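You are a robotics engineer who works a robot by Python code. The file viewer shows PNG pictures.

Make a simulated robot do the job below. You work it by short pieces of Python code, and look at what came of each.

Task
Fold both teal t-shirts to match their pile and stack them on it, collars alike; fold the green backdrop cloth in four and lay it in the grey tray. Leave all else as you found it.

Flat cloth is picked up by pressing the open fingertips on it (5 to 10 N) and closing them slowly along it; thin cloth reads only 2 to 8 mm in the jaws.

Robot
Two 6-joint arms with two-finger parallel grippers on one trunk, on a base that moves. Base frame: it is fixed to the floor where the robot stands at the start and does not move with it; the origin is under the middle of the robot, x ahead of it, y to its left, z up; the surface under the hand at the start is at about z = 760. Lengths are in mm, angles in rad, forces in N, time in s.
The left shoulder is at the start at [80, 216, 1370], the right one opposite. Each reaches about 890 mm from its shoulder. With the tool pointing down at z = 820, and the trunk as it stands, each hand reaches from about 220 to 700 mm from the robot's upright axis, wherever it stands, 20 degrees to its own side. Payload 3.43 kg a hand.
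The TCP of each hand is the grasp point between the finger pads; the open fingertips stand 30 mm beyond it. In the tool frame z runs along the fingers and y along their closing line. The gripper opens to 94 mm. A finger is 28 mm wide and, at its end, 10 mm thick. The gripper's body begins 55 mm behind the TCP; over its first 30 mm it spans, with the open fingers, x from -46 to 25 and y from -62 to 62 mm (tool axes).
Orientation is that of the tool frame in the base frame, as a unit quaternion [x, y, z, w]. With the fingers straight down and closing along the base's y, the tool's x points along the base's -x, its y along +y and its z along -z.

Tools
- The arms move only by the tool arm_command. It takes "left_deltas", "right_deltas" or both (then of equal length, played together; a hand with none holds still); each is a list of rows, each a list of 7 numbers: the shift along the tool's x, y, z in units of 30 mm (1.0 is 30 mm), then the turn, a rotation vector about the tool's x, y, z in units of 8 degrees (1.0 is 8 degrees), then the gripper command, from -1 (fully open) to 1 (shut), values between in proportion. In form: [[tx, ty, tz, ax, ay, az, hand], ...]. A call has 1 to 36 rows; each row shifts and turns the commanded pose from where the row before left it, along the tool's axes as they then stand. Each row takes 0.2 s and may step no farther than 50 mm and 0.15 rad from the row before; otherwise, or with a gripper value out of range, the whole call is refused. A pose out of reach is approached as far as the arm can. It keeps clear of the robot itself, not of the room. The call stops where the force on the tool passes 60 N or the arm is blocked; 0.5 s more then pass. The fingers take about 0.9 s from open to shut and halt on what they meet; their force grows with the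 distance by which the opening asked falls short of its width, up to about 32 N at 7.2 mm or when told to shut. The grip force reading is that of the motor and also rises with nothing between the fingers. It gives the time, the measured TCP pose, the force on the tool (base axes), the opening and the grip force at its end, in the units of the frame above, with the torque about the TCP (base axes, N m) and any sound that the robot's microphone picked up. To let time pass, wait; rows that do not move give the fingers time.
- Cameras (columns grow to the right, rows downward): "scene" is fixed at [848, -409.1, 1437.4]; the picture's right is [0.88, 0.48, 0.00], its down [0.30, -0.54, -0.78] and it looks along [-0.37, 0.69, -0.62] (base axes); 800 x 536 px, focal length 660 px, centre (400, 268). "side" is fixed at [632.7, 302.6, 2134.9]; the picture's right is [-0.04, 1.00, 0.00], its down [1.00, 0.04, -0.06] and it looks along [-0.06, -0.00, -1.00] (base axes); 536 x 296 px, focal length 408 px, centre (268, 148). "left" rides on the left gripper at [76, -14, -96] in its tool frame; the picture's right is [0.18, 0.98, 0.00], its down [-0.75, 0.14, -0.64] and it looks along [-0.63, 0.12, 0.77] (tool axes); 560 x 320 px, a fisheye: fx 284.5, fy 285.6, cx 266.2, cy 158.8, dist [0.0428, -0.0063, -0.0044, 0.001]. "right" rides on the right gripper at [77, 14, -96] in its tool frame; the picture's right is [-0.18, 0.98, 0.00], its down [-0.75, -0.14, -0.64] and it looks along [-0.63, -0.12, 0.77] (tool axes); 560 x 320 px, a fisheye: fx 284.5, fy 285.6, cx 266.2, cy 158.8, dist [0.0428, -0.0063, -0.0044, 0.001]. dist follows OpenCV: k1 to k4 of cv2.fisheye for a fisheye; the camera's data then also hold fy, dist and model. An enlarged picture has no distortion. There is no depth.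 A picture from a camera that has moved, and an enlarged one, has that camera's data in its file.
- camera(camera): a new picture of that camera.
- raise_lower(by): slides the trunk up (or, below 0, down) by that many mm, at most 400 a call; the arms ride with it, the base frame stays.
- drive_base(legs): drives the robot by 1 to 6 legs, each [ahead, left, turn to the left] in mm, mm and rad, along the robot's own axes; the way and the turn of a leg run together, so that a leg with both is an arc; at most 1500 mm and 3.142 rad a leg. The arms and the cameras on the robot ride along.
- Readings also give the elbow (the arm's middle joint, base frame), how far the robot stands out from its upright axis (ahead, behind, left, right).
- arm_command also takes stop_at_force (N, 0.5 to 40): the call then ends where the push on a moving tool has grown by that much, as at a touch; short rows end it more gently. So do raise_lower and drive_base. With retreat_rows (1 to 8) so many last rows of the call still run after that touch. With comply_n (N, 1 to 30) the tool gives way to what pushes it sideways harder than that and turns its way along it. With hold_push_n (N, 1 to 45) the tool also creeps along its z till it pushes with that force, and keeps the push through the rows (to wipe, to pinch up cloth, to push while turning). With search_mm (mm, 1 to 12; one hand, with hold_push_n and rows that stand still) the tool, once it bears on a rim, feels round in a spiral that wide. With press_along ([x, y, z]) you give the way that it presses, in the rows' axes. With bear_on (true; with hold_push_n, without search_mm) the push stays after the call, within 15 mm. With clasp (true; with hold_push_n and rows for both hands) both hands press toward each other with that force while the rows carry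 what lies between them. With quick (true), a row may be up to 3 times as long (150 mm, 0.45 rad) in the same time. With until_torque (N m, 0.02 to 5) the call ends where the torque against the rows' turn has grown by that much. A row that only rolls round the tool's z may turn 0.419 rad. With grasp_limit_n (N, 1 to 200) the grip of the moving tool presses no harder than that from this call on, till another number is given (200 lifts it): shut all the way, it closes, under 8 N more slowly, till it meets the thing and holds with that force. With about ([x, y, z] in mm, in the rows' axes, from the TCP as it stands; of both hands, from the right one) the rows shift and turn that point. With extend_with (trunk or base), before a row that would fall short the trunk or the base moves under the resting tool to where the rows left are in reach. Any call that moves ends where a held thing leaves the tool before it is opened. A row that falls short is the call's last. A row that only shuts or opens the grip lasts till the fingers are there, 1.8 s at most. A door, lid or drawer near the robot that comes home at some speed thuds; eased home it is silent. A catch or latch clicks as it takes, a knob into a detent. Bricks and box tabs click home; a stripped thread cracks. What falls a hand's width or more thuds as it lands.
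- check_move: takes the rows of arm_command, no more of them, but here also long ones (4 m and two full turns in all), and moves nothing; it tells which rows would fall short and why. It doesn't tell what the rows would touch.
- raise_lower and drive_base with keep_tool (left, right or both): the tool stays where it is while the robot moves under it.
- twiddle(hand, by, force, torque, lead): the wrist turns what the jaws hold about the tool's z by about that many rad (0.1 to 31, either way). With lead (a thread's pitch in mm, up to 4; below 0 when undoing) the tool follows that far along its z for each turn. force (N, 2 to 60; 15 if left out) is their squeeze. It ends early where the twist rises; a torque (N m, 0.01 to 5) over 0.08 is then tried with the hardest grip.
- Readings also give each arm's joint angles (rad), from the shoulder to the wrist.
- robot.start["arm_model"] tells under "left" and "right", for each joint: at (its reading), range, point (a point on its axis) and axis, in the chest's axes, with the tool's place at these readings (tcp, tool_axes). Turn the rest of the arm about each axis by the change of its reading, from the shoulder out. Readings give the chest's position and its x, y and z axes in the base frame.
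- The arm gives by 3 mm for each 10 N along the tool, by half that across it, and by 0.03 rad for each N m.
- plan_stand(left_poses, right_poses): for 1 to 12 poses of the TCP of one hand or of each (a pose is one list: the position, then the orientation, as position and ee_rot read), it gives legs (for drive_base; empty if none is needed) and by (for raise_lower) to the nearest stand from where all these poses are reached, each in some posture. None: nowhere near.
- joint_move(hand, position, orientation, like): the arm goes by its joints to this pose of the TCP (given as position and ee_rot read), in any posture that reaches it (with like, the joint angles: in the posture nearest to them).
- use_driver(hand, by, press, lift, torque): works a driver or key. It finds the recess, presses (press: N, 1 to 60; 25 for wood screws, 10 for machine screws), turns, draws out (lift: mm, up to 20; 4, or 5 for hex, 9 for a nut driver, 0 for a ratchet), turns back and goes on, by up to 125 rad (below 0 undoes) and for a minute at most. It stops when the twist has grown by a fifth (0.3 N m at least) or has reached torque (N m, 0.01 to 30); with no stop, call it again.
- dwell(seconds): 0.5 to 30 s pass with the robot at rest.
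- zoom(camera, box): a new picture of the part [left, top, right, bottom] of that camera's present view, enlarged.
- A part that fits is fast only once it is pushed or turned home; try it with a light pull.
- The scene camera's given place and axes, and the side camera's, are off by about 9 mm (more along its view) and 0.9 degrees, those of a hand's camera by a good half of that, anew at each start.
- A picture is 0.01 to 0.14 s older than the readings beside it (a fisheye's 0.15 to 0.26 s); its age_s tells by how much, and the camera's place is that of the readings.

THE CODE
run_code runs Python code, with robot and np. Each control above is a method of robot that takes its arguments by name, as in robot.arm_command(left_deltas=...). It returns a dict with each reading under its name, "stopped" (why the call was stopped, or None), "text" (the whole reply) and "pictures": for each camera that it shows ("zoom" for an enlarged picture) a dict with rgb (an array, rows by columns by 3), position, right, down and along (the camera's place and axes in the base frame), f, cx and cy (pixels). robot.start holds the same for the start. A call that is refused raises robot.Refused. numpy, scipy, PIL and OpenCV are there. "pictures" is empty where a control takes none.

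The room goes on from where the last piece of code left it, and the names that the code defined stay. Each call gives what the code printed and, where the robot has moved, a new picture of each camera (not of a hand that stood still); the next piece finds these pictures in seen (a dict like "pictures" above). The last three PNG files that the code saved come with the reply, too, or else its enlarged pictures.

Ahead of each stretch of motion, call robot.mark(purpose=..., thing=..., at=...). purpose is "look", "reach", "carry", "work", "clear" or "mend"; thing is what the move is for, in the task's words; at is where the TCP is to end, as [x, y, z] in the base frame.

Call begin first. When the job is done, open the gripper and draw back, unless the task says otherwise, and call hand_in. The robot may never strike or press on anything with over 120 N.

Request:
begin()

```text
The code runs in /workdir/runs/start0.
t: 0.0
left_position: [405.0, 463.4, 908.7]
left_ee_rot: [0.0, 1.0, 0.0, 0.0]
left_ft_force: [0.0, 0.0, 0.0]
left_wrist_torque: [0.0, 0.0, 0.0]
left_grip_width: 94.0
left_grip_force: 0.1
left_joint angles: [0.651, 0.185, 0.0, 1.799, 0.0, -1.983, -0.651]
left_elbow: [162.0, 278.0, 1021.0]
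right_position: [457.0, 56.9, 909.4]
right_ee_rot: [-0.001, 1.0, 0.0, 0.001]
right_ft_force: [0.0, 0.0, 0.0]
right_wrist_torque: [0.0, 0.0, 0.0]
right_grip_width: 94.0
right_grip_force: 0.1
right_joint angles: [-0.627, 0.335, 0.0, 1.588, 0.0, -1.922, 0.625]
right_elbow: [205.0, -125.0, 1040.0]
trunk travel left (down, up): [-702.0, 138.0]
robot x, y, heading: [-0.7, 0.7, -0.002]
stands out: [510.0, 330.0, 530.0, 310.0]
chest position: [0.3, 0.1, 1370.0]
chest axes: [[1.0, 0.0, -0.0002], [0.0, 1.0, -0.0001], [0.0002, 0.0001, 1.0]]
at 0 s; pictures: scene, right, left, side
```

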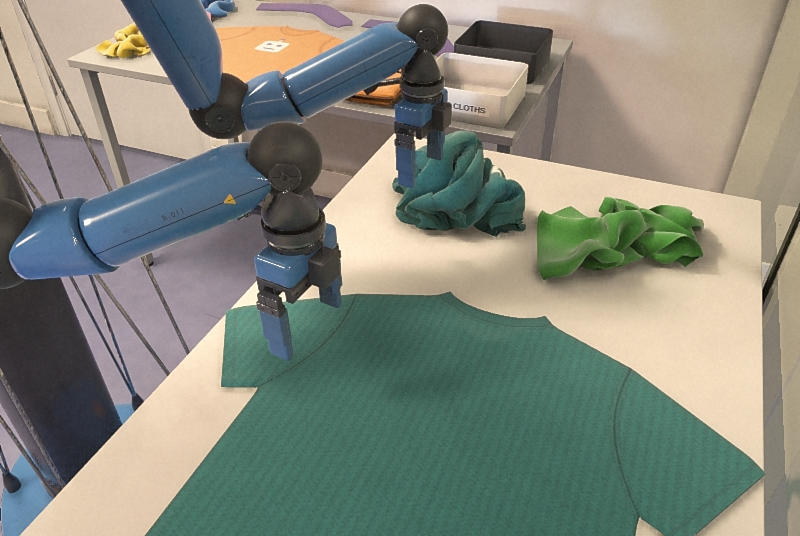

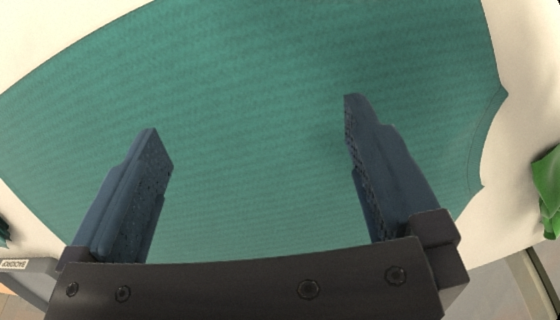

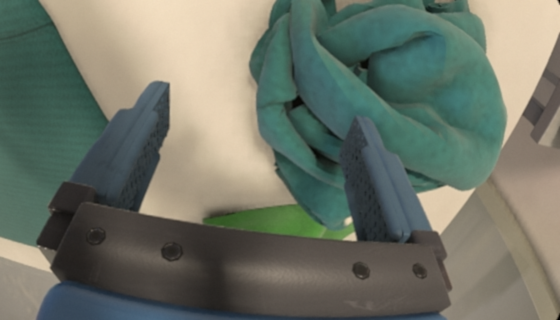

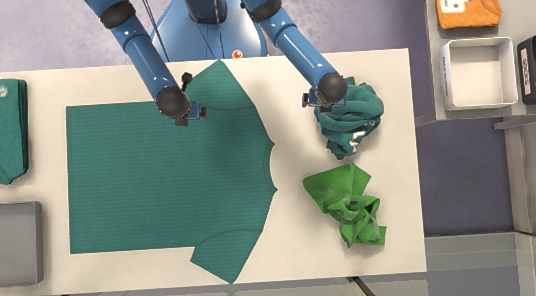

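```python
from PIL import Image
import cv2, json
def save(p,name,s=1):
    im=Image.fromarray(np.asarray(p['rgb']).astype(np.uint8))
    if s!=1: im=im.resize((int(im.width*s),int(im.height*s)),Image.LANCZOS)
    im.save(name)
print(robot.start.keys())
for k,v in robot.start['pictures'].items():
    print(k,{a:b for a,b in v.items() if a!='rgb'})
print(robot.start['arm_model'])
r=robot.zoom(camera='side',box=[0,0,536,296]); z0=r['pictures']['zoom']; print(z0['rgb'].shape,{a:b for a,b in z0.items() if a!='rgb'}); save(z0,'a.png')
r=robot.zoom(camera='side',box=[0,60,130,296]); z1=r['pictures']['zoom']; print(z1['rgb'].shape); save(z1,'b.png')
r=robot.zoom(camera='side',box=[280,60,440,270]); z2=r['pictures']['zoom']; save(z2,'c.png')
```

```text
dict_keys(['stopped', 'text', 't', 'left_position', 'left_ee_rot', 'left_ft_force', 'left_wrist_torque', 'left_grip_width', 'left_grip_force', 'left_joint angles', 'left_elbow', 'right_position', 'right_ee_rot', 'right_ft_force', 'right_wrist_torque', 'right_grip_width', 'right_grip_force', 'right_joint angles', 'right_elbow', 'trunk travel left (down, up)', 'robot x, y, heading', 'stands out', 'chest position', 'chest axes', 'pictures', 'arm_model'])
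scene {'position': array([ 848. , -409.1, 1437.4]), 'right': array([0.8785, 0.4777, 0.    ]), 'down': array([ 0.2961, -0.5447, -0.7846]), 'along': array([-0.3748,  0.6893, -0.62  ]), 'f': 659.5, 'cx': 400.0, 'cy': 268.0, 'age_s': 0.128}
right {'position': array([ 380.1,   71.2, 1005.5]), 'right': array([0.1819, 0.9834, 0.001 ]), 'down': array([ 0.7536, -0.14  ,  0.6423]), 'along': array([ 0.6317, -0.1161, -0.7664]), 'f': 284.5, 'cx': 266.2, 'cy': 158.8, 'fy': 285.6, 'dist': array([ 0.0428, -0.0063, -0.0044,  0.001 ]), 'model': 'fisheye', 'age_s': 0.231}
left {'position': array([ 328.2,  448.9, 1005.2]), 'right': array([-1.840e-01,  9.829e-01,  8.000e-04]), 'down': array([0.7543, 0.1407, 0.6413]), 'along': array([ 0.6302,  0.1186, -0.7673]), 'f': 284.5, 'cx': 266.2, 'cy': 158.8, 'fy': 285.6, 'dist': array([ 0.0428, -0.0063, -0.0044,  0.001 ]), 'model': 'fisheye', 'age_s': 0.192}
side {'position': array([ 632.7,  302.6, 2134.9]), 'right': array([-0.0378,  0.9993,  0.    ]), 'down': array([ 0.9974,  0.0377, -0.0616]), 'along': array([-0.0616, -0.0023, -0.9981]), 'f': 408.1, 'cx': 268.0, 'cy': 148.0, 'age_s': 0.125}
{'left': {'at': [0.65136, 0.18413, 0.0, 1.79891, -0.00017, -1.98357, -0.65188], 'range': [[-1.8675, 1.8675], [-1.15192, 2.16421], [0.0, 0.0], [0.03491, 2.56563], [-2.86234, 2.86234], [-2.00713, 2.00713], [-3.00197, 3.00197]], 'point': [[79.7, 215.5, 102.1], [79.7, 215.5, 0.2], [95.6, 227.6, -106.6], [161.5, 277.8, -349.3], [247.4, 343.3, -342.4], [404.7, 463.2, -255.8], [404.7, 463.2, -325.8]], 'axis': [[-0.0002, -0.0001, 1.0], [0.6062, -0.7953, 0.0], [0.0, 0.0, 0.0], [0.6062, -0.7953, 0.0], [-0.7286, -0.5554, -0.401], [0.6063, -0.7952, -0.0002], [0.0002, 0.0, 1.0]], 'slides': [False, False, False, False, False, False, False], 'tcp': [404.6, 463.2, -460.8], 'tool_axes':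 [[-1.0, 0.0005, 0.0002], [0.0005, 1.0, 0.0], [-0.0002, 0.0, -1.0]]}, 'right': {'at': [-0.62622, 0.33441, 0.0, 1.58842, -0.0007, -1.92143, 0.62396], 'range': [[-1.8675, 1.8675], [-1.15192, 2.16421], [0.0, 0.0], [0.03491, 2.56563], [-2.86234, 2.86234], [-2.00713, 2.00713], [-3.00197, 3.00197]], 'point': [[79.7, -215.8, 102.1], [79.7, -215.8, 0.2], [108.7, -194.9, -102.5], [204.5, -125.5, -330.0], [292.1, -62.2, -329.7], [456.3, 56.6, -255.2], [456.4, 56.7, -325.2]], 'axis': [[0.0002, 0.0001, -1.0], [0.5861, -0.8102, 0.0], [0.0, 0.0, 0.0], [0.5861, -0.8102, 0.0], [0.7605, 0.5502, 0.3449], [0.5859, -0.8104, 0.0007], [0.0017, 0.0003, -1.0]], 'slides': [False, False, False, False, False, False, False], 'tcp': [456.7, 56.7, -460.2], 'tool_axes': [[-1.0, -0.002, -0.0017], [-0.002, 1.0, 0.0003], [0.0017, 0.0003, -1.0]]}}
(296, 536, 3) {'position': array([ 632.7,  302.6, 2134.9]), 'right': array([-0.0378,  0.9993,  0.    ]), 'down': array([ 0.9974,  0.0377, -0.0616]), 'along': array([-0.0616, -0.0023, -0.9981]), 'f': 408.1, 'cx': 268.0, 'cy': 148.0, 'age_s': 0.125}
(296, 536, 3)
at 0 s; pictures: a.png, b.png, c.png
```

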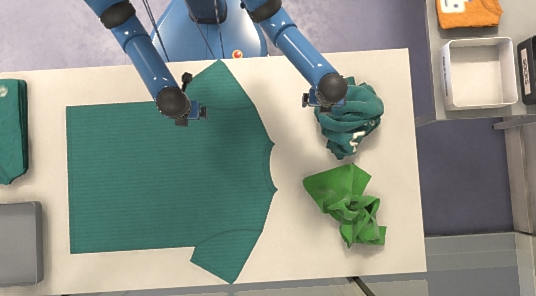

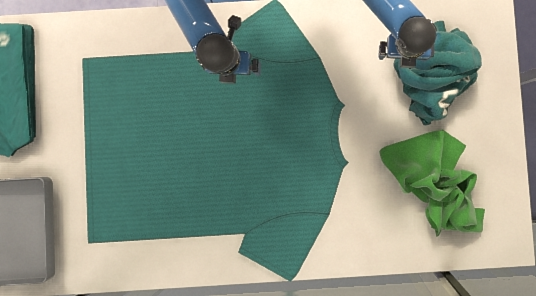

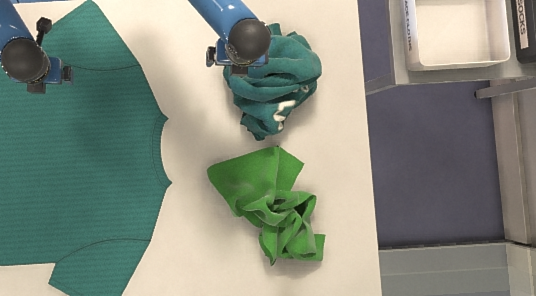

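```python
r=robot.zoom(camera='side',box=[0,70,110,200]); z1=r['pictures']['zoom']; save(z1,'a.png',2)
r=robot.zoom(camera='side',box=[0,190,130,290]); z1=r['pictures']['zoom']; save(z1,'b.png',2)
r=robot.zoom(camera='scene',box=[370,100,730,300]); z2=r['pictures']['zoom']; save(z2,'c.png',1.5)
```

```text
at 0 s; pictures: a.png, b.png, c.png
```

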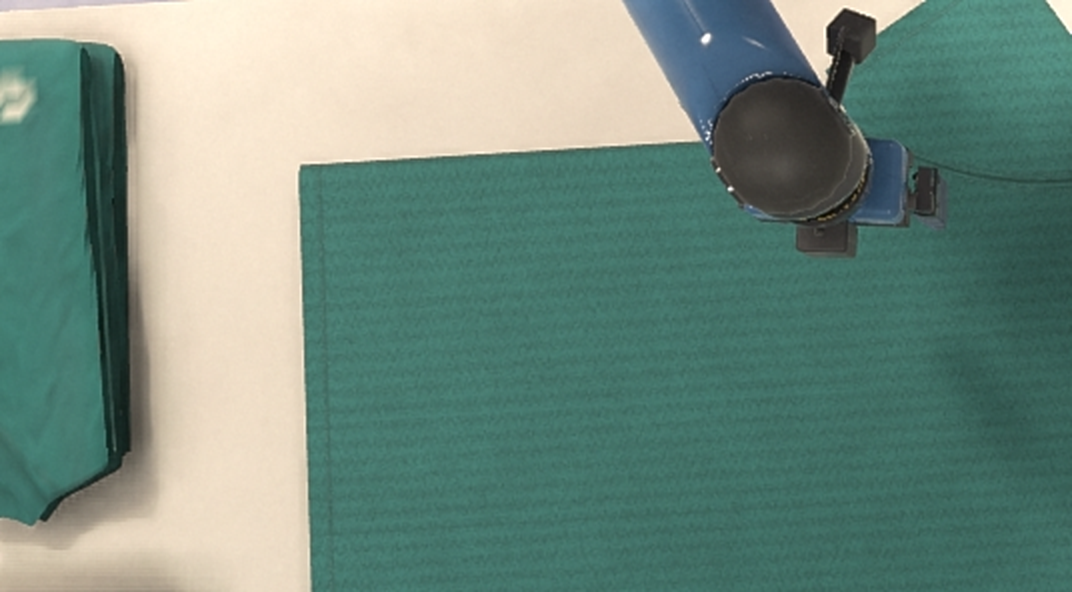

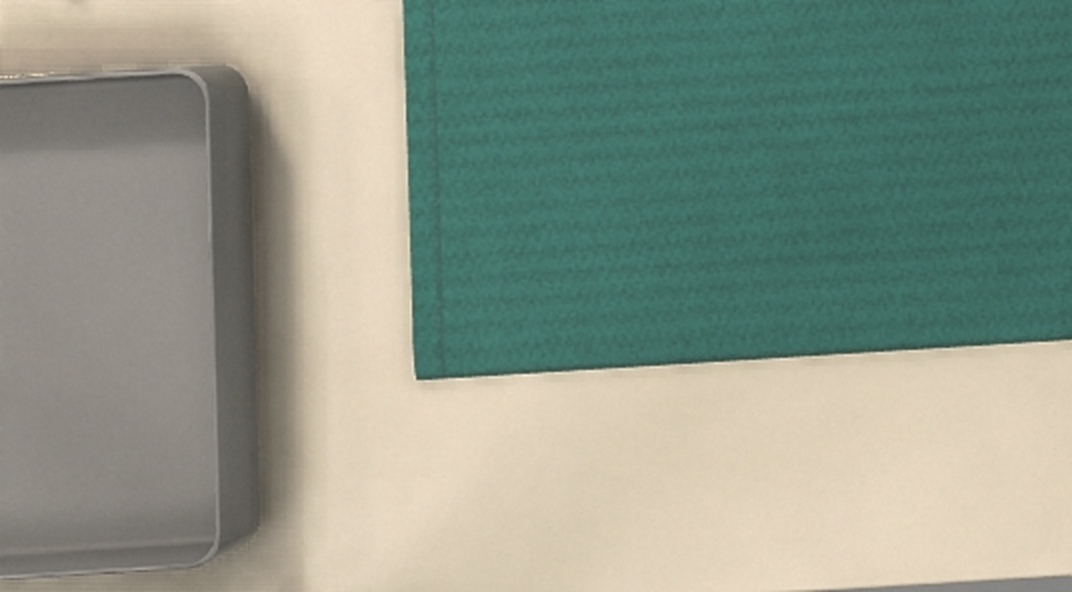

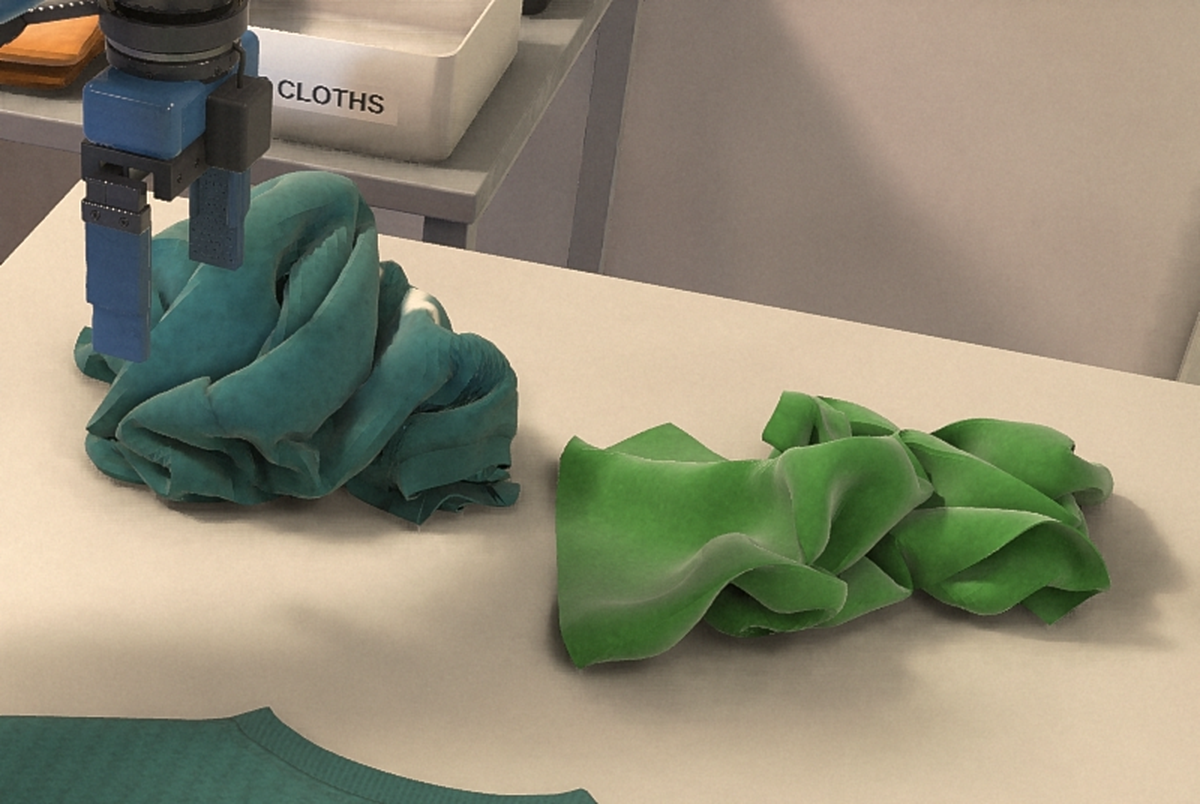

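```python
from scipy.spatial.transform import Rotation as R
np.set_printoptions(precision=1,suppress=True,linewidth=160)
def ray(p,u,v):
    if p.get('model')=='fisheye':
        K=np.array([[p['f'],0,p['cx']],[0,p['fy'],p['cy']],[0,0,1.]])
        xd=(u-p['cx'])/p['f']; yd=(v-p['cy'])/p['fy']; td=np.hypot(xd,yd); k=p['dist']; t=td
        for _ in range(20):
            t=td/(1+k[0]*t**2+k[1]*t**4+k[2]*t**6+k[3]*t**8)
        s=np.sin(t)/max(td,1e-9)
        d=xd*s*np.array(p['right'])+yd*s*np.array(p['down'])+np.cos(t)*np.array(p['along'])
    else:
        d=(u-p['cx'])/p['f']*np.array(p['right'])+(v-p['cy'])/p.get('fy',p['f'])*np.array(p['down'])+np.array(p['along'])
    return np.array(p['position'],float),d/np.linalg.norm(d)
def hit(p,u,v,z=762):
    o,d=ray(p,u,v); return o+d*(z-o[2])/d[2]
def proj(p,X):
    X=np.asarray(X,float)-np.array(p['position']); x=X@np.array(p['right']); y=X@np.array(p['down']); z=X@np.array(p['along'])
    if p.get('model')=='fisheye':
        r=np.hypot(x,y); t=np.arctan2(r,z); k=p['dist']; td=t*(1+k[0]*t**2+k[1]*t**4+k[2]*t**6+k[3]*t**8)
        return np.stack([p['cx']+p['f']*td*x/np.maximum(r,1e-9), p['cy']+p['fy']*td*y/np.maximum(r,1e-9)],-1)
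    return np.stack([p['cx']+p['f']*x/z,p['cy']+p.get('fy',p['f'])*y/z],-1)
def tri(*obs):
    A=np.zeros((3,3));b=np.zeros(3)
    for p,u,v in obs:
        o,d=ray(p,u,v); M=np.eye(3)-np.outer(d,d); A+=M; b+=M@o
    X=np.linalg.solve(A,b)
    return X,[round(float(np.linalg.norm(np.cross(X-ray(*ob)[0],ray(*ob)[1]))),1) for ob in obs]
S0=robot.start['pictures']
sd,sc=S0['side'],S0['scene']
for n,(u,v) in dict(hemN=(66.5,106.5),hemF=(70.5,253.5),pitF=(195,246.5),slvF1=(190,261),slvF2=(231.5,284),shF=(262,229),colF=(277.5,190),colN=(274.5,143),shN=(254,107),slvN2=(220,59),tabNL=(408,48),tabFL=(427,271),tabN0=(0,72),tabF0=(60,292)).items():
    print(n,hit(sd,u,v))
print()
for n,(u,v) in dict(pitF=(638,517),slvF2=(764,472),shF=(632,368),colF=(546,316),colN=(450,292),shN=(355,294),slvN2=(227,309),slvN1=(220,386),pitN=(257,387),tabFL=(761,201),tabN=(20,536),tabN2=(388,140),tabF=(762,400)).items():
    print(n,hit(sc,u,v))
for (a,b) in [((638,517),(195,246.5)),((764,472),(231.5,284)),((546,316),(277.5,190)),((450,292),(274.5,143)),((761,201),(427,271))]:
    print(tri((sc,*a),(sd,*b)))
for z in (762,800,830):
  print(z,'pile',[hit(sd,*q,z) for q in [(21,79),(24,171),(10,184),(28,83),(29,170)]])
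  print(z,'tray',[hit(sd,*q,z) for q in [(33,202),(35,284),(0,204),(0,287),(42,203),(43,279)]])
r=robot.zoom(camera='right',box=[0,180,120,320]); z2=r['pictures']['zoom']; save(z2,'c.png',1.5)
r=robot.zoom(camera='side',box=[0,130,60,200]); z2=r['pictures']['zoom']; save(z2,'b.png',1.5)
r=robot.zoom(camera='scene',box=[60,0,600,140]); z2=r['pictures']['zoom']; save(z2,'a.png',1.5)
```

```text
hemN [ 432.9 -388.9  762. ]
hemF [ 923.2 -342.1  762. ]
pitF [884.6  69.5 762. ]
slvF1 [932.7  55.3 762. ]
slvF2 [1002.2  196.   762. ]
shF [818.8 289.7 762. ]
colF [687.6 336.6 762. ]
colN [530.3 320.7 762. ]
shN [410.5 246.7 762. ]
slvN2 [249.7 124.1 762. ]
tabNL [187.2 765.3 762. ]
tabFL [935.6 840.6 762. ]
tabN0 [ 323.1 -623.5  762. ]
tabF0 [1049.5 -368.2  762. ]

pitF [887.8  74.5 762. ]
slvF2 [1005.9  205.1  762. ]
shF [828.9 299.  762. ]
colF [689.6 344.4 762. ]
colN [538.3 325.8 762. ]
shN [409. 250. 762.]
slvN2 [255.3 126.3 762. ]
slvN1 [349.2   0.8 762. ]
pitN [394.1  23.2 762. ]
tabFL [943.  848.6 762. ]
tabN [ 300.8 -270.5  762. ]
tabN2 [200.7 726.4 762. ]
tabF [992.9 323.2 762. ]
(array([885.7,  70.6, 766.8]), [1.9, 1.9])
(array([1001.9,  196.7,  770.7]), [1.9, 1.9])
(array([689.2, 336.9, 768.2]), [1.9, 1.9])
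(array([534.8, 322.2, 764.2]), [4.6, 4.6])
(array([938.6, 839.7, 765.8]), [3.8, 3.8])
762 pile [array([ 344.5, -550.2,  762. ]), array([ 656.3, -516.6,  762. ]), array([ 701.5, -560.3,  762. ]), array([ 357.3, -525.3,  762. ]), array([ 652.3, -500.1,  762. ])]
762 tray [array([ 758.4, -478.8,  762. ]), array([1026.7, -452.5,  762. ]), array([ 769.2, -588.6,  762. ]), array([1040.8, -567.3,  762. ]), array([ 760.6, -448.5,  762. ]), array([1009.6, -427.3,  762. ])]
800 pile [array([ 352.4, -526.6,  800. ]), array([ 655.6, -494. ,  800. ]), array([ 699.6, -536.4,  800. ]), array([ 364.9, -502.4,  800. ]), array([ 651.8, -477.9,  800. ])]
800 tray [array([ 754.9, -457.2,  800. ]), array([1015.8, -431.6,  800. ]), array([ 765.4, -563.9,  800. ]), array([1029.5, -543.2,  800. ]), array([ 757.1, -427.7,  800. ]), array([ 999.1, -407.1,  800. ])]
830 pile [array([ 358.7, -507.9,  830. ]), array([ 655.1, -476. ,  830. ]), array([ 698.1, -517.5,  830. ]), array([ 371. , -484.3,  830. ]), array([ 651.3, -460.3,  830. ])]
830 tray [array([ 752.2, -440.1,  830. ]), array([1007.2, -415.1,  830. ]), array([ 762.5, -544.4,  830. ]), array([1020.6, -524.2,  830. ]), array([ 754.3, -411.3,  830. ]), array([ 990.9, -391.1,  830. ])]
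at 0 s; pictures: c.png, b.png, a.png
```

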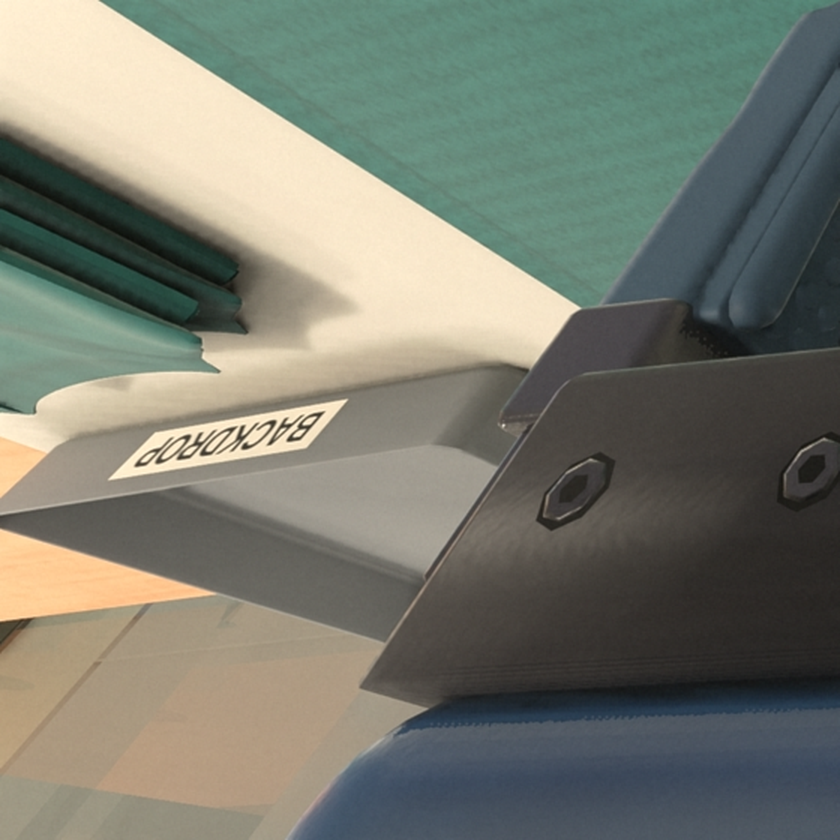

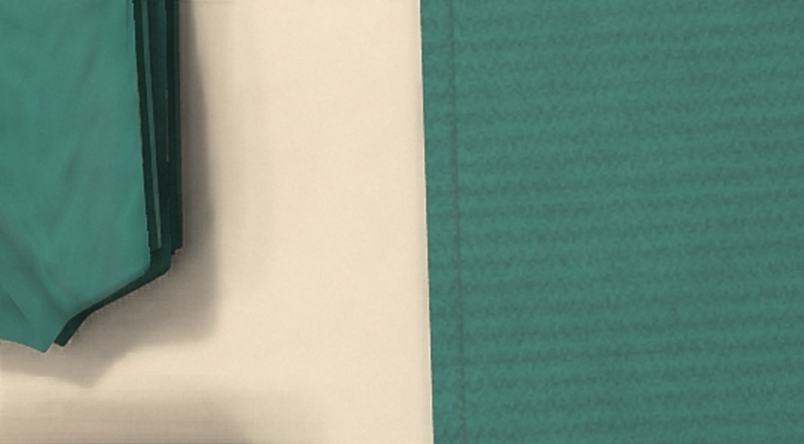

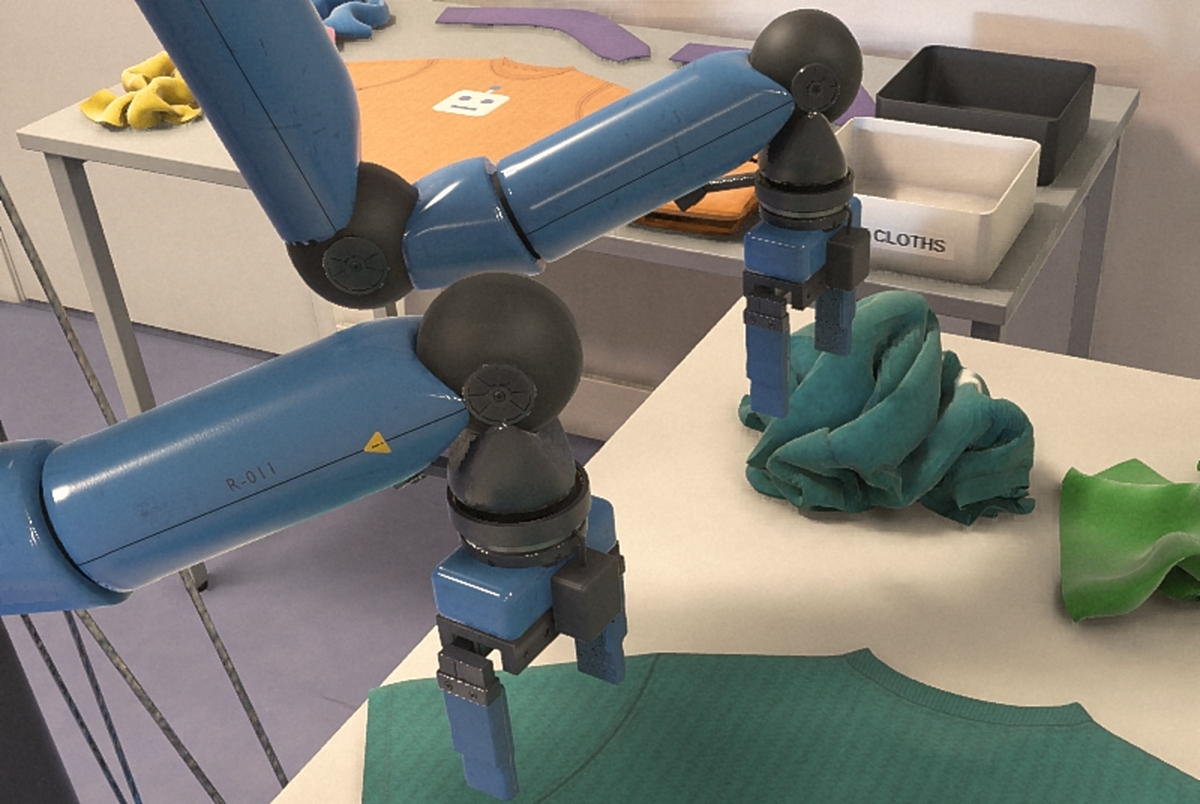

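```python
r=robot.zoom(camera='scene',box=[0,130,300,536]); z2=r['pictures']['zoom']; save(z2,'a.png',1.5)
r=robot.zoom(camera='side',box=[120,0,300,100]); z2=r['pictures']['zoom']; save(z2,'b.png',2)
AM=robot.start['arm_model']
for h in AM:
    P=np.array(AM[h]['point']); print(h,np.linalg.norm(P[3]-P[1]),np.linalg.norm(P[5]-P[3]),np.linalg.norm(np.array(AM[h]['tcp'])-P[5]))
print(robot.start['text'])
print([m for m in dir(robot) if not m.startswith('_')])
```

```text
left 364.31137780750134 319.78375505957143 205.00002439024246
right 364.36406244304607 319.6227307310918 205.00041463372702
t: 0.0
left_position: [405.0, 463.4, 908.7]
left_ee_rot: [0.0, 1.0, 0.0, 0.0]
left_ft_force: [0.0, 0.0, 0.0]
left_wrist_torque: [0.0, 0.0, 0.0]
left_grip_width: 94.0
left_grip_force: 0.1
left_joint angles: [0.651, 0.185, 0.0, 1.799, 0.0, -1.983, -0.651]
left_elbow: [162.0, 278.0, 1021.0]
right_position: [457.0, 56.9, 909.4]
right_ee_rot: [-0.001, 1.0, 0.0, 0.001]
right_ft_force: [0.0, 0.0, 0.0]
right_wrist_torque: [0.0, 0.0, 0.0]
right_grip_width: 94.0
right_grip_force: 0.1
right_joint angles: [-0.627, 0.335, 0.0, 1.588, 0.0, -1.922, 0.625]
right_elbow: [205.0, -125.0, 1040.0]
trunk travel left (down, up): [-702.0, 138.0]
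robot x, y, heading: [-0.7, 0.7, -0.002]
stands out: [510.0, 330.0, 530.0, 310.0]
chest position: [0.3, 0.1, 1370.0]
chest axes: [[1.0, 0.0, -0.0002], [0.0, 1.0, -0.0001], [0.0002, 0.0001, 1.0]]
['Refused', 'start']
at 0 s; pictures: a.png, b.png
```

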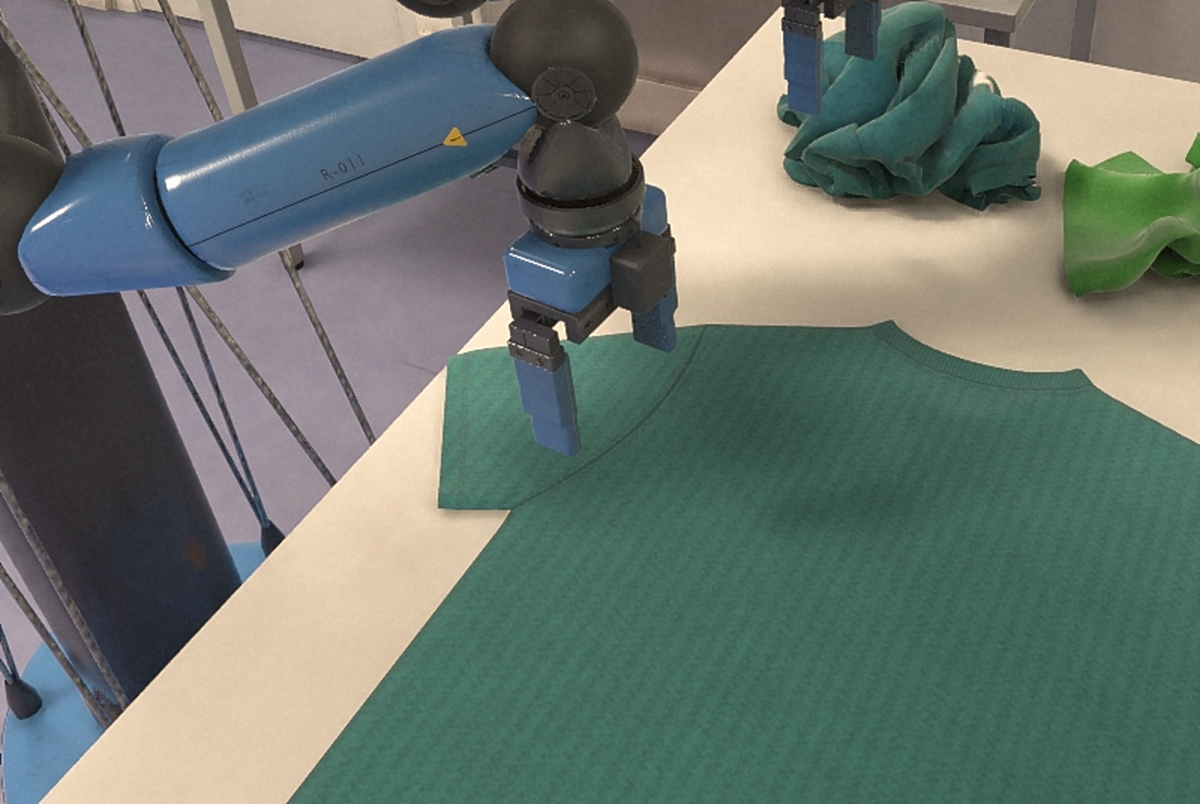

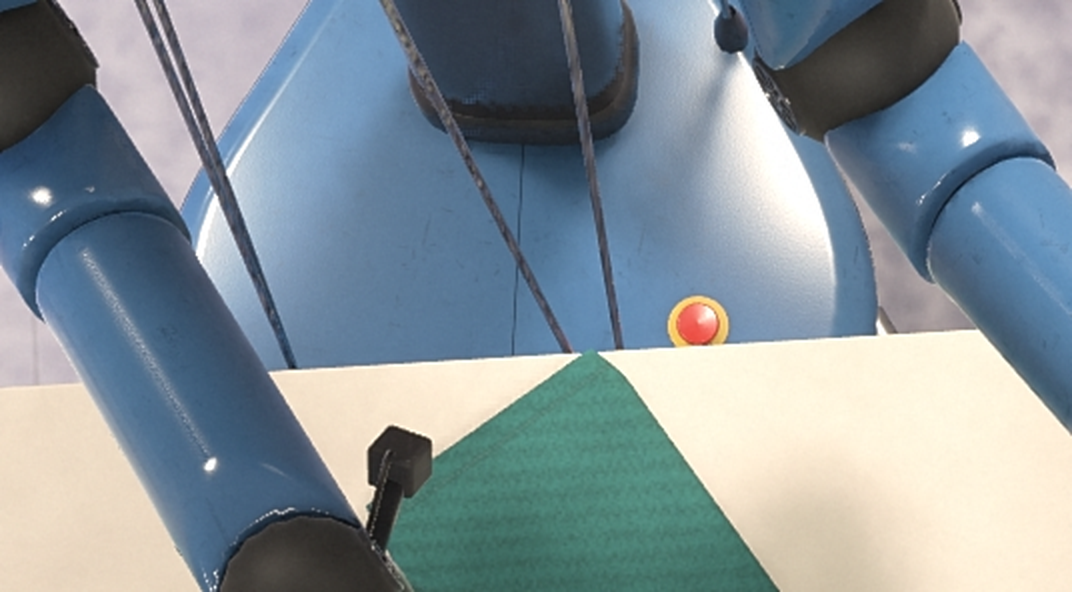

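```python
def plane(p,a,b):
    o,d1=ray(p,*a); _,d2=ray(p,*b); n=np.cross(d1,d2); n/=np.linalg.norm(n); return n,n@o
def lineat(P1,P2,z):
    A=np.array([P1[0],P2[0],[0,0,1]]); return np.linalg.solve(A,[P1[1],P2[1],z])
r=robot.zoom(camera='scene',box=[0,130,300,536]); zs=r['pictures']['zoom']
r=robot.zoom(camera='side',box=[120,0,300,100]); zt=r['pictures']['zoom']
sA=plane(zs,(160/1.5,0),(373/1.5,440/1.5)); sB=plane(zs,(10/1.5,40/1.5),(333/1.5,485/1.5))
tA=plane(zt,(565/2,0),(619/2,348/2)); tB=plane(zt,(385/2,0),(570/2,350/2))
for s,t in ((sA,tA),(sB,tB),(sA,tB),(sB,tA)):
    print([lineat(s,t,z) for z in (300,500,740,1000,1300)])
print([hit(zt,520/2,143/2,z) for z in (200,300,400)], hit(zt,699/2,321/2,280))
for h in AM:
    print(h,AM[h]['at'])
```

```text
[array([244.8, 107.2, 300. ]), array([192.4, 109.7, 500. ]), array([129.5, 112.7, 740. ]), array([  61.4,  116. , 1000. ]), array([ -17.3,  119.7, 1300. ])]
[array([230.7, 107.3, 300. ]), array([187.6,  78.3, 500. ]), array([135.8,  43.6, 740. ]), array([  79.6,    5.9, 1000. ]), array([  14.9,  -37.5, 1300. ])]
[array([237.8, 111.3, 300. ]), array([216.9,  95.3, 500. ]), array([191.9,  76. , 740. ]), array([ 164.8,   55.1, 1000. ]), array([ 133.5,   31. , 1300. ])]
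[array([235.5, 105.3, 300. ]), array([137.4,  98.8, 500. ]), array([ 19.6,  90.9, 740. ]), array([-107.9,   82.4, 1000. ]), array([-255.1,   72.5, 1300. ])]
[array([-75.9, -18.3, 200. ]), array([-39.3,  -1.7, 300. ]), array([ -2.7,  14.9, 400. ])] [ 89.8 141.3 280. ]
left [0.65136, 0.18413, 0.0, 1.79891, -0.00017, -1.98357, -0.65188]
right [-0.62622, 0.33441, 0.0, 1.58842, -0.0007, -1.92143, 0.62396]
at 0 s; pictures: 013_zoom.png, 014_zoom.png
```

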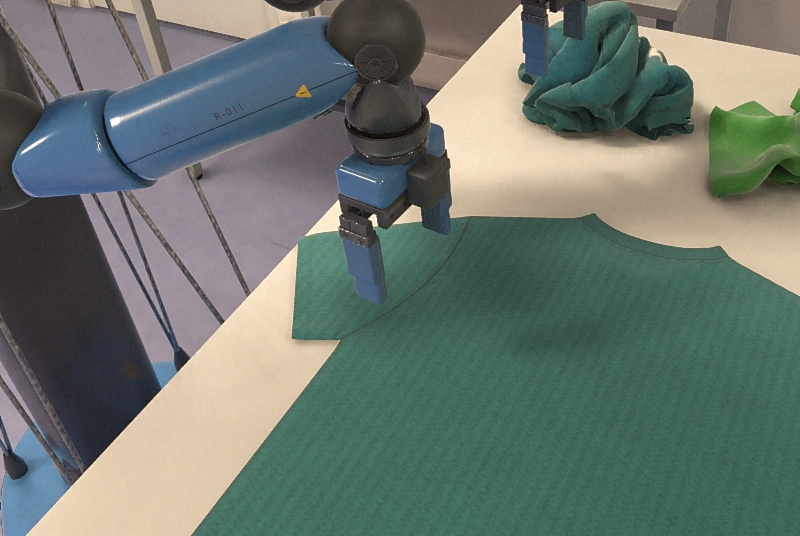

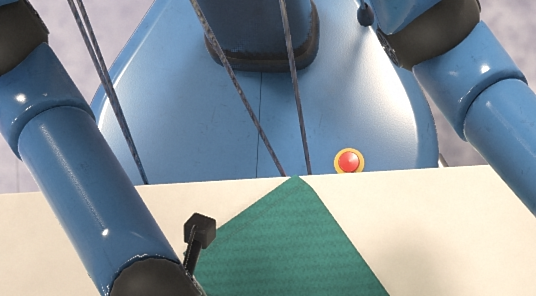

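```python
TH=0.098
U=np.array([np.cos(TH),np.sin(TH),0]); V=np.array([-np.sin(TH),np.cos(TH),0]); Zv=np.array([0,0,1.])
RT=np.stack([U,V,Zv],1)
def W(u,v=None,z=None):
    p=np.array([u,v,z],float) if v is not None else np.array(u,float)
    return p@RT.T
def T(X): return np.asarray(X,float)@RT
zr=robot.zoom(camera='right',box=[0,180,120,320])['pictures']['zoom']
zs=robot.zoom(camera='side',box=[0,130,60,200])['pictures']['zoom']
X,e=tri((zr,218/1.5,371/1.5),(zs,46/1.5,351/1.5)); print('collar pt',T(X),e)
X2,e=tri((zr,200/1.5,335/1.5),(zs,150/1.5,272/1.5)); print('shoulder',T(X2),e)
X3,e=tri((zr,238/1.5,268/1.5),(zs,180/1.5,250/1.5)); print('low corner',T(X3),e)
print('other collar pt',T(hit(zr,35/1.5,412/1.5,X[2])))
zs2=robot.zoom(camera='side',box=[0,190,130,290])['pictures']['zoom']
X4,e=tri((zr,440/1.5,445/1.5),(zs2,200/2,78/2)); print('tray rim',T(X4),e)
print('tray other',T(hit(zr,0,515/1.5,X4[2])), T(hit(zs2,212/2,556/2,X4[2])))
for q in [(21,79),(0,79),(24,171)]: print(T(hit(sd,*q,X[2])))
def FK(h,q):
    m=AM[h]; Rm=np.eye(3); t=np.zeros(3); pts=[]
    for i in range(7):
        p=np.array(m['point'][i]); pts.append(Rm@p+t)
        if i==2: continue
        a=np.array(m['axis'][i]); a=a/np.linalg.norm(a); Ri=R.from_rotvec(a*(q[i]-m['at'][i])).as_matrix()
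        t=Rm@(p-Ri@p)+t; Rm=Rm@Ri
    return Rm@np.array(m['tcp'])+t, Rm@np.array(m['tool_axes']).T, pts
from scipy.optimize import least_squares
IDX=[0,1,3,4,5,6]
def IK(h,pos,Rm,base,q0=None):
    # pos,Rm in table frame ; base=(u,v,heading rel. table,chest z)
    Rb=R.from_euler('z',base[2]).as_matrix(); o=np.array([base[0],base[1],base[3]])
    p=Rb.T@(np.array(pos)-o); Rg=Rb.T@Rm
    rg=np.array(AM[h]['range'])[IDX]; q0=np.array(AM[h]['at'] if q0 is None else q0,float)
    def f(x):
        q=np.zeros(7); q[IDX]=x; pp,RR,_=FK(h,q)
        return np.r_[pp-p,200*R.from_matrix(RR@Rg.T).as_rotvec()]
    s=least_squares(f,np.clip(q0[IDX],rg[:,0]+1e-3,rg[:,1]-1e-3),bounds=(rg[:,0],rg[:,1]),max_nfev=60)
    q=np.zeros(7); q[IDX]=s.x; pts=FK(h,q)[2]
    return q,np.linalg.norm(s.fun),Rb@pts[3]+o,Rb@pts[5]+o
DOWN=np.diag([-1.,1,-1])
def ori(yaw=0,tu=0,tv=0):
    # fingers down, rolled by yaw (deg, ccw from above), then tips leaned toward +u by tu and toward +v by tv
    return R.from_rotvec(np.radians([tv,-tu,0])).as_matrix()@R.from_euler('z',yaw,degrees=True).as_matrix()@DOWN
np.set_printoptions(precision=2)
for cz in (1370,1300,1250):
  for bu in (0,80):
    print('cz',cz,'bu',bu)
    for u,z in ((285,790),(400,790),(400,900),(515,1000),(650,900),(760,790)):
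        q,e,el,wr=IK('left',[u,70,z],ori(),(bu,-160,0,cz)); print('  ',u,z,q,round(e,1),el)
```

```text
collar pt [ 646.1 -617.   792.7] [1.6, 1.6]
shoulder [ 607.8 -557.2  802.7] [3.0, 3.0]
low corner [ 597.2 -557.   775.1] [1.8, 1.8]
other collar pt [ 651.3 -759.8  792.7]
tray rim [ 707.1 -520.6  814.8] [3.7, 3.7]
tray other [ 708.5 -849.6  814.8] [ 965.2 -517.9  814.8]
[ 297.3 -562.9  792.7]
[ 293.1 -632.7  792.7]
[ 603.9 -560.1  792.7]
cz 1370 bu 0
   285 790 [ 0.07 -0.42  0.    2.01  0.   -1.6  -0.07] 0.0 [ -32.64   47.6  1023.73]
   400 790 [ 0.05 -0.1   0.    1.75  0.   -1.65 -0.05] 0.0 [  80.79   55.57 1005.89]
   400 900 [ 0.05 -0.06  0.    2.06  0.   -2.   -0.05] 0.0 [  96.21   56.27 1006.26]
   515 1000 [ 0.03  0.26  0.    1.92  0.   -2.01 -0.03] 41.7 [ 206.99   59.76 1028.88]
   650 900 [ 0.03  0.66  0.    1.03  0.   -1.68 -0.03] 0.0 [ 330.38   61.87 1105.93]
   760 790 [ 0.02  0.93  0.    0.22  0.   -0.93 -0.02] 71.7 [ 392.49   62.15 1183.55]
cz 1370 bu 80
   285 790 [ 0.11 -0.64  0.    2.13  0.   -1.49 -0.11] 0.0 [ -26.43   34.02 1057.76]
   400 790 [ 0.06 -0.32  0.    1.94  0.   -1.63 -0.06] 0.0 [  81.45   50.81 1014.42]
   400 900 [ 0.06 -0.28  0.    2.26  0.   -1.98 -0.06] 0.0 [  94.73   51.61 1011.75]
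   515 1000 [ 0.04  0.01  0.    2.22  0.   -2.01 -0.04] 52.0 [ 199.47   57.14 1008.07]
   650 900 [ 0.03  0.4   0.    1.46  0.   -1.86 -0.03] 0.0 [ 335.03   60.69 1050.89]
   760 790 [ 0.02  0.9   0.    0.22  0.   -1.06 -0.02] 18.3 [ 466.73   62.9  1174.24]
cz 1300 bu 0
   285 790 [ 0.07 -0.41  0.    2.23  0.   -1.82 -0.07] 0.0 [-31.2   47.7  953.27]
   400 790 [ 0.05 -0.08  0.    1.96  0.   -1.87 -0.05] 0.0 [ 86.1   55.81 935.94]
   400 900 [ 0.05 -0.09  0.    2.25  0.   -2.01 -0.05] 37.0 [ 84.61  55.74 935.92]
   515 1000 [ 0.03  0.26  0.    2.07  0.   -2.01 -0.03] 78.9 [210.    59.86 960.02]
   650 900 [ 0.03  0.68  0.    1.2   0.   -1.88 -0.03] 0.0 [ 336.64   62.04 1042.02]
   760 790 [ 0.02  1.03  0.    0.22  0.   -1.1  -0.02] 46.0 [ 408.95   62.5  1144.43]
cz 1300 bu 80
   285 790 [ 0.12 -0.66  0.    2.36  0.   -1.7  -0.11] 0.0 [-32.59  33.3  991.57]
   400 790 [ 0.06 -0.31  0.    2.16  0.   -1.85 -0.06] 0.0 [ 85.    51.02 943.66]
   400 900 [ 0.06 -0.32  0.    2.46  0.   -2.01 -0.06] 32.7 [ 81.91  50.83 944.32]
   515 1000 [ 0.04  0.01  0.    2.38  0.   -2.01 -0.04] 89.1 [199.97  57.17 938.13]
   650 900 [ 0.03  0.44  0.    1.61  0.   -2.01 -0.03] 9.8 [346.56  61.04 987.51]
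   760 790 [ 0.02  0.83  0.    0.57  0.   -1.4  -0.02] 0.0 [ 453.11   62.58 1084.37]
cz 1250 bu 0
   285 790 [ 0.07 -0.38  0.    2.37  0.   -1.99 -0.07] 0.0 [-19.44  48.53 899.71]
   400 790 [ 0.05 -0.06  0.    2.08  0.   -2.01 -0.05] 4.4 [ 95.1   56.22 886.22]
   400 900 [ 0.05 -0.1   0.    2.38  0.   -2.01 -0.05] 63.6 [ 80.1   55.54 885.89]
   515 1000 [ 0.03  0.29  0.    2.16  0.   -2.01 -0.03] 104.5 [217.69  60.12 913.07]
   650 900 [ 0.03  0.72  0.    1.29  0.   -2.01 -0.03] 1.1 [ 347.01   62.3  1002.77]
   760 790 [ 0.02  1.1   0.    0.22  0.   -1.21 -0.02] 31.2 [ 419.16   62.72 1118.14]
cz 1250 bu 80
   285 790 [ 0.12 -0.65  0.    2.51  0.   -1.86 -0.12] 0.0 [-27.61  33.87 938.48]
   400 790 [ 0.06 -0.28  0.    2.29  0.   -2.01 -0.06] 1.5 [ 96.29  51.7  891.47]
   400 900 [ 0.06 -0.32  0.    2.57  0.   -2.01 -0.06] 59.2 [ 79.35  50.67 894.89]
   515 1000 [ 0.04  0.03  0.    2.47  0.   -2.01 -0.04] 115.3 [206.21  57.42 888.87]
   650 900 [ 0.03  0.44  0.    1.71  0.   -2.01 -0.03] 38.1 [347.29  61.06 937.95]
   760 790 [ 0.02  0.78  0.    0.83  0.   -1.61 -0.02] 0.0 [ 441.28   62.3  1019.15]
at 0 s; pictures: 015_zoom.png, 016_zoom.png, 017_zoom.png
```

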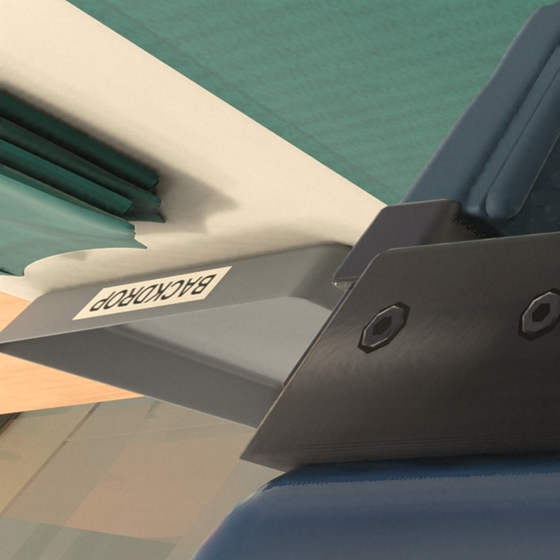

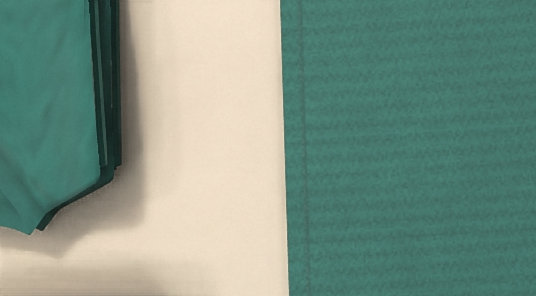

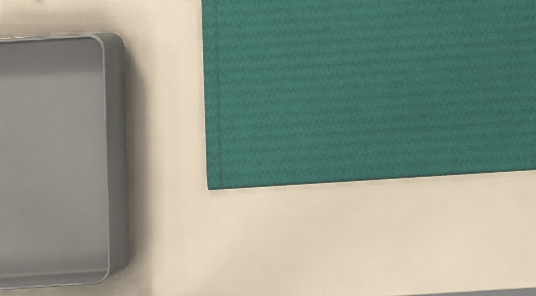

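```python
import io
def state(r):
    global ST
    ST=r; return r
ST=robot.start
def pose(h,r=None):
    r=r or ST; return T(r[h+'_position']), RT.T@R.from_quat(r[h+'_ee_rot']).as_matrix()
def fingers(h,r=None):
    r=r or ST; p=np.array(r[h+'_position']); M=R.from_quat(r[h+'_ee_rot']).as_matrix(); w=r[h+'_grip_width']/2
    return [p+M@np.array([sx*14,sy*(w+t),30]) for sy in(-1,1) for sx in(-1,1) for t in (0,10)], p-205*M[:,2]
def overlay(p,pts,s=2):
    im=cv2.resize(np.asarray(p['rgb']).astype(np.uint8),None,fx=s,fy=s,interpolation=cv2.INTER_CUBIC)
    for X in pts:
        q=proj(p,X)*s; cv2.circle(im,(int(q[0]),int(q[1])),3,(255,0,0),-1)
    return im
pts=[]
for h in('left','right'):
    f,w=fingers(h); pts+=f+[w]
z1=robot.zoom(camera='scene',box=[220,110,480,380])['pictures']['zoom']
z2=robot.zoom(camera='side',box=[140,50,360,140])['pictures']['zoom']
z3=robot.zoom(camera='scene',box=[340,0,520,200])['pictures']['zoom']
Image.fromarray(overlay(z1,pts,1.5)).save('a.png'); Image.fromarray(overlay(z2,pts,2)).save('b.png'); Image.fromarray(overlay(z3,pts,1.5)).save('c.png')
```

```text
at 0 s; pictures: a.png, b.png, c.png
```

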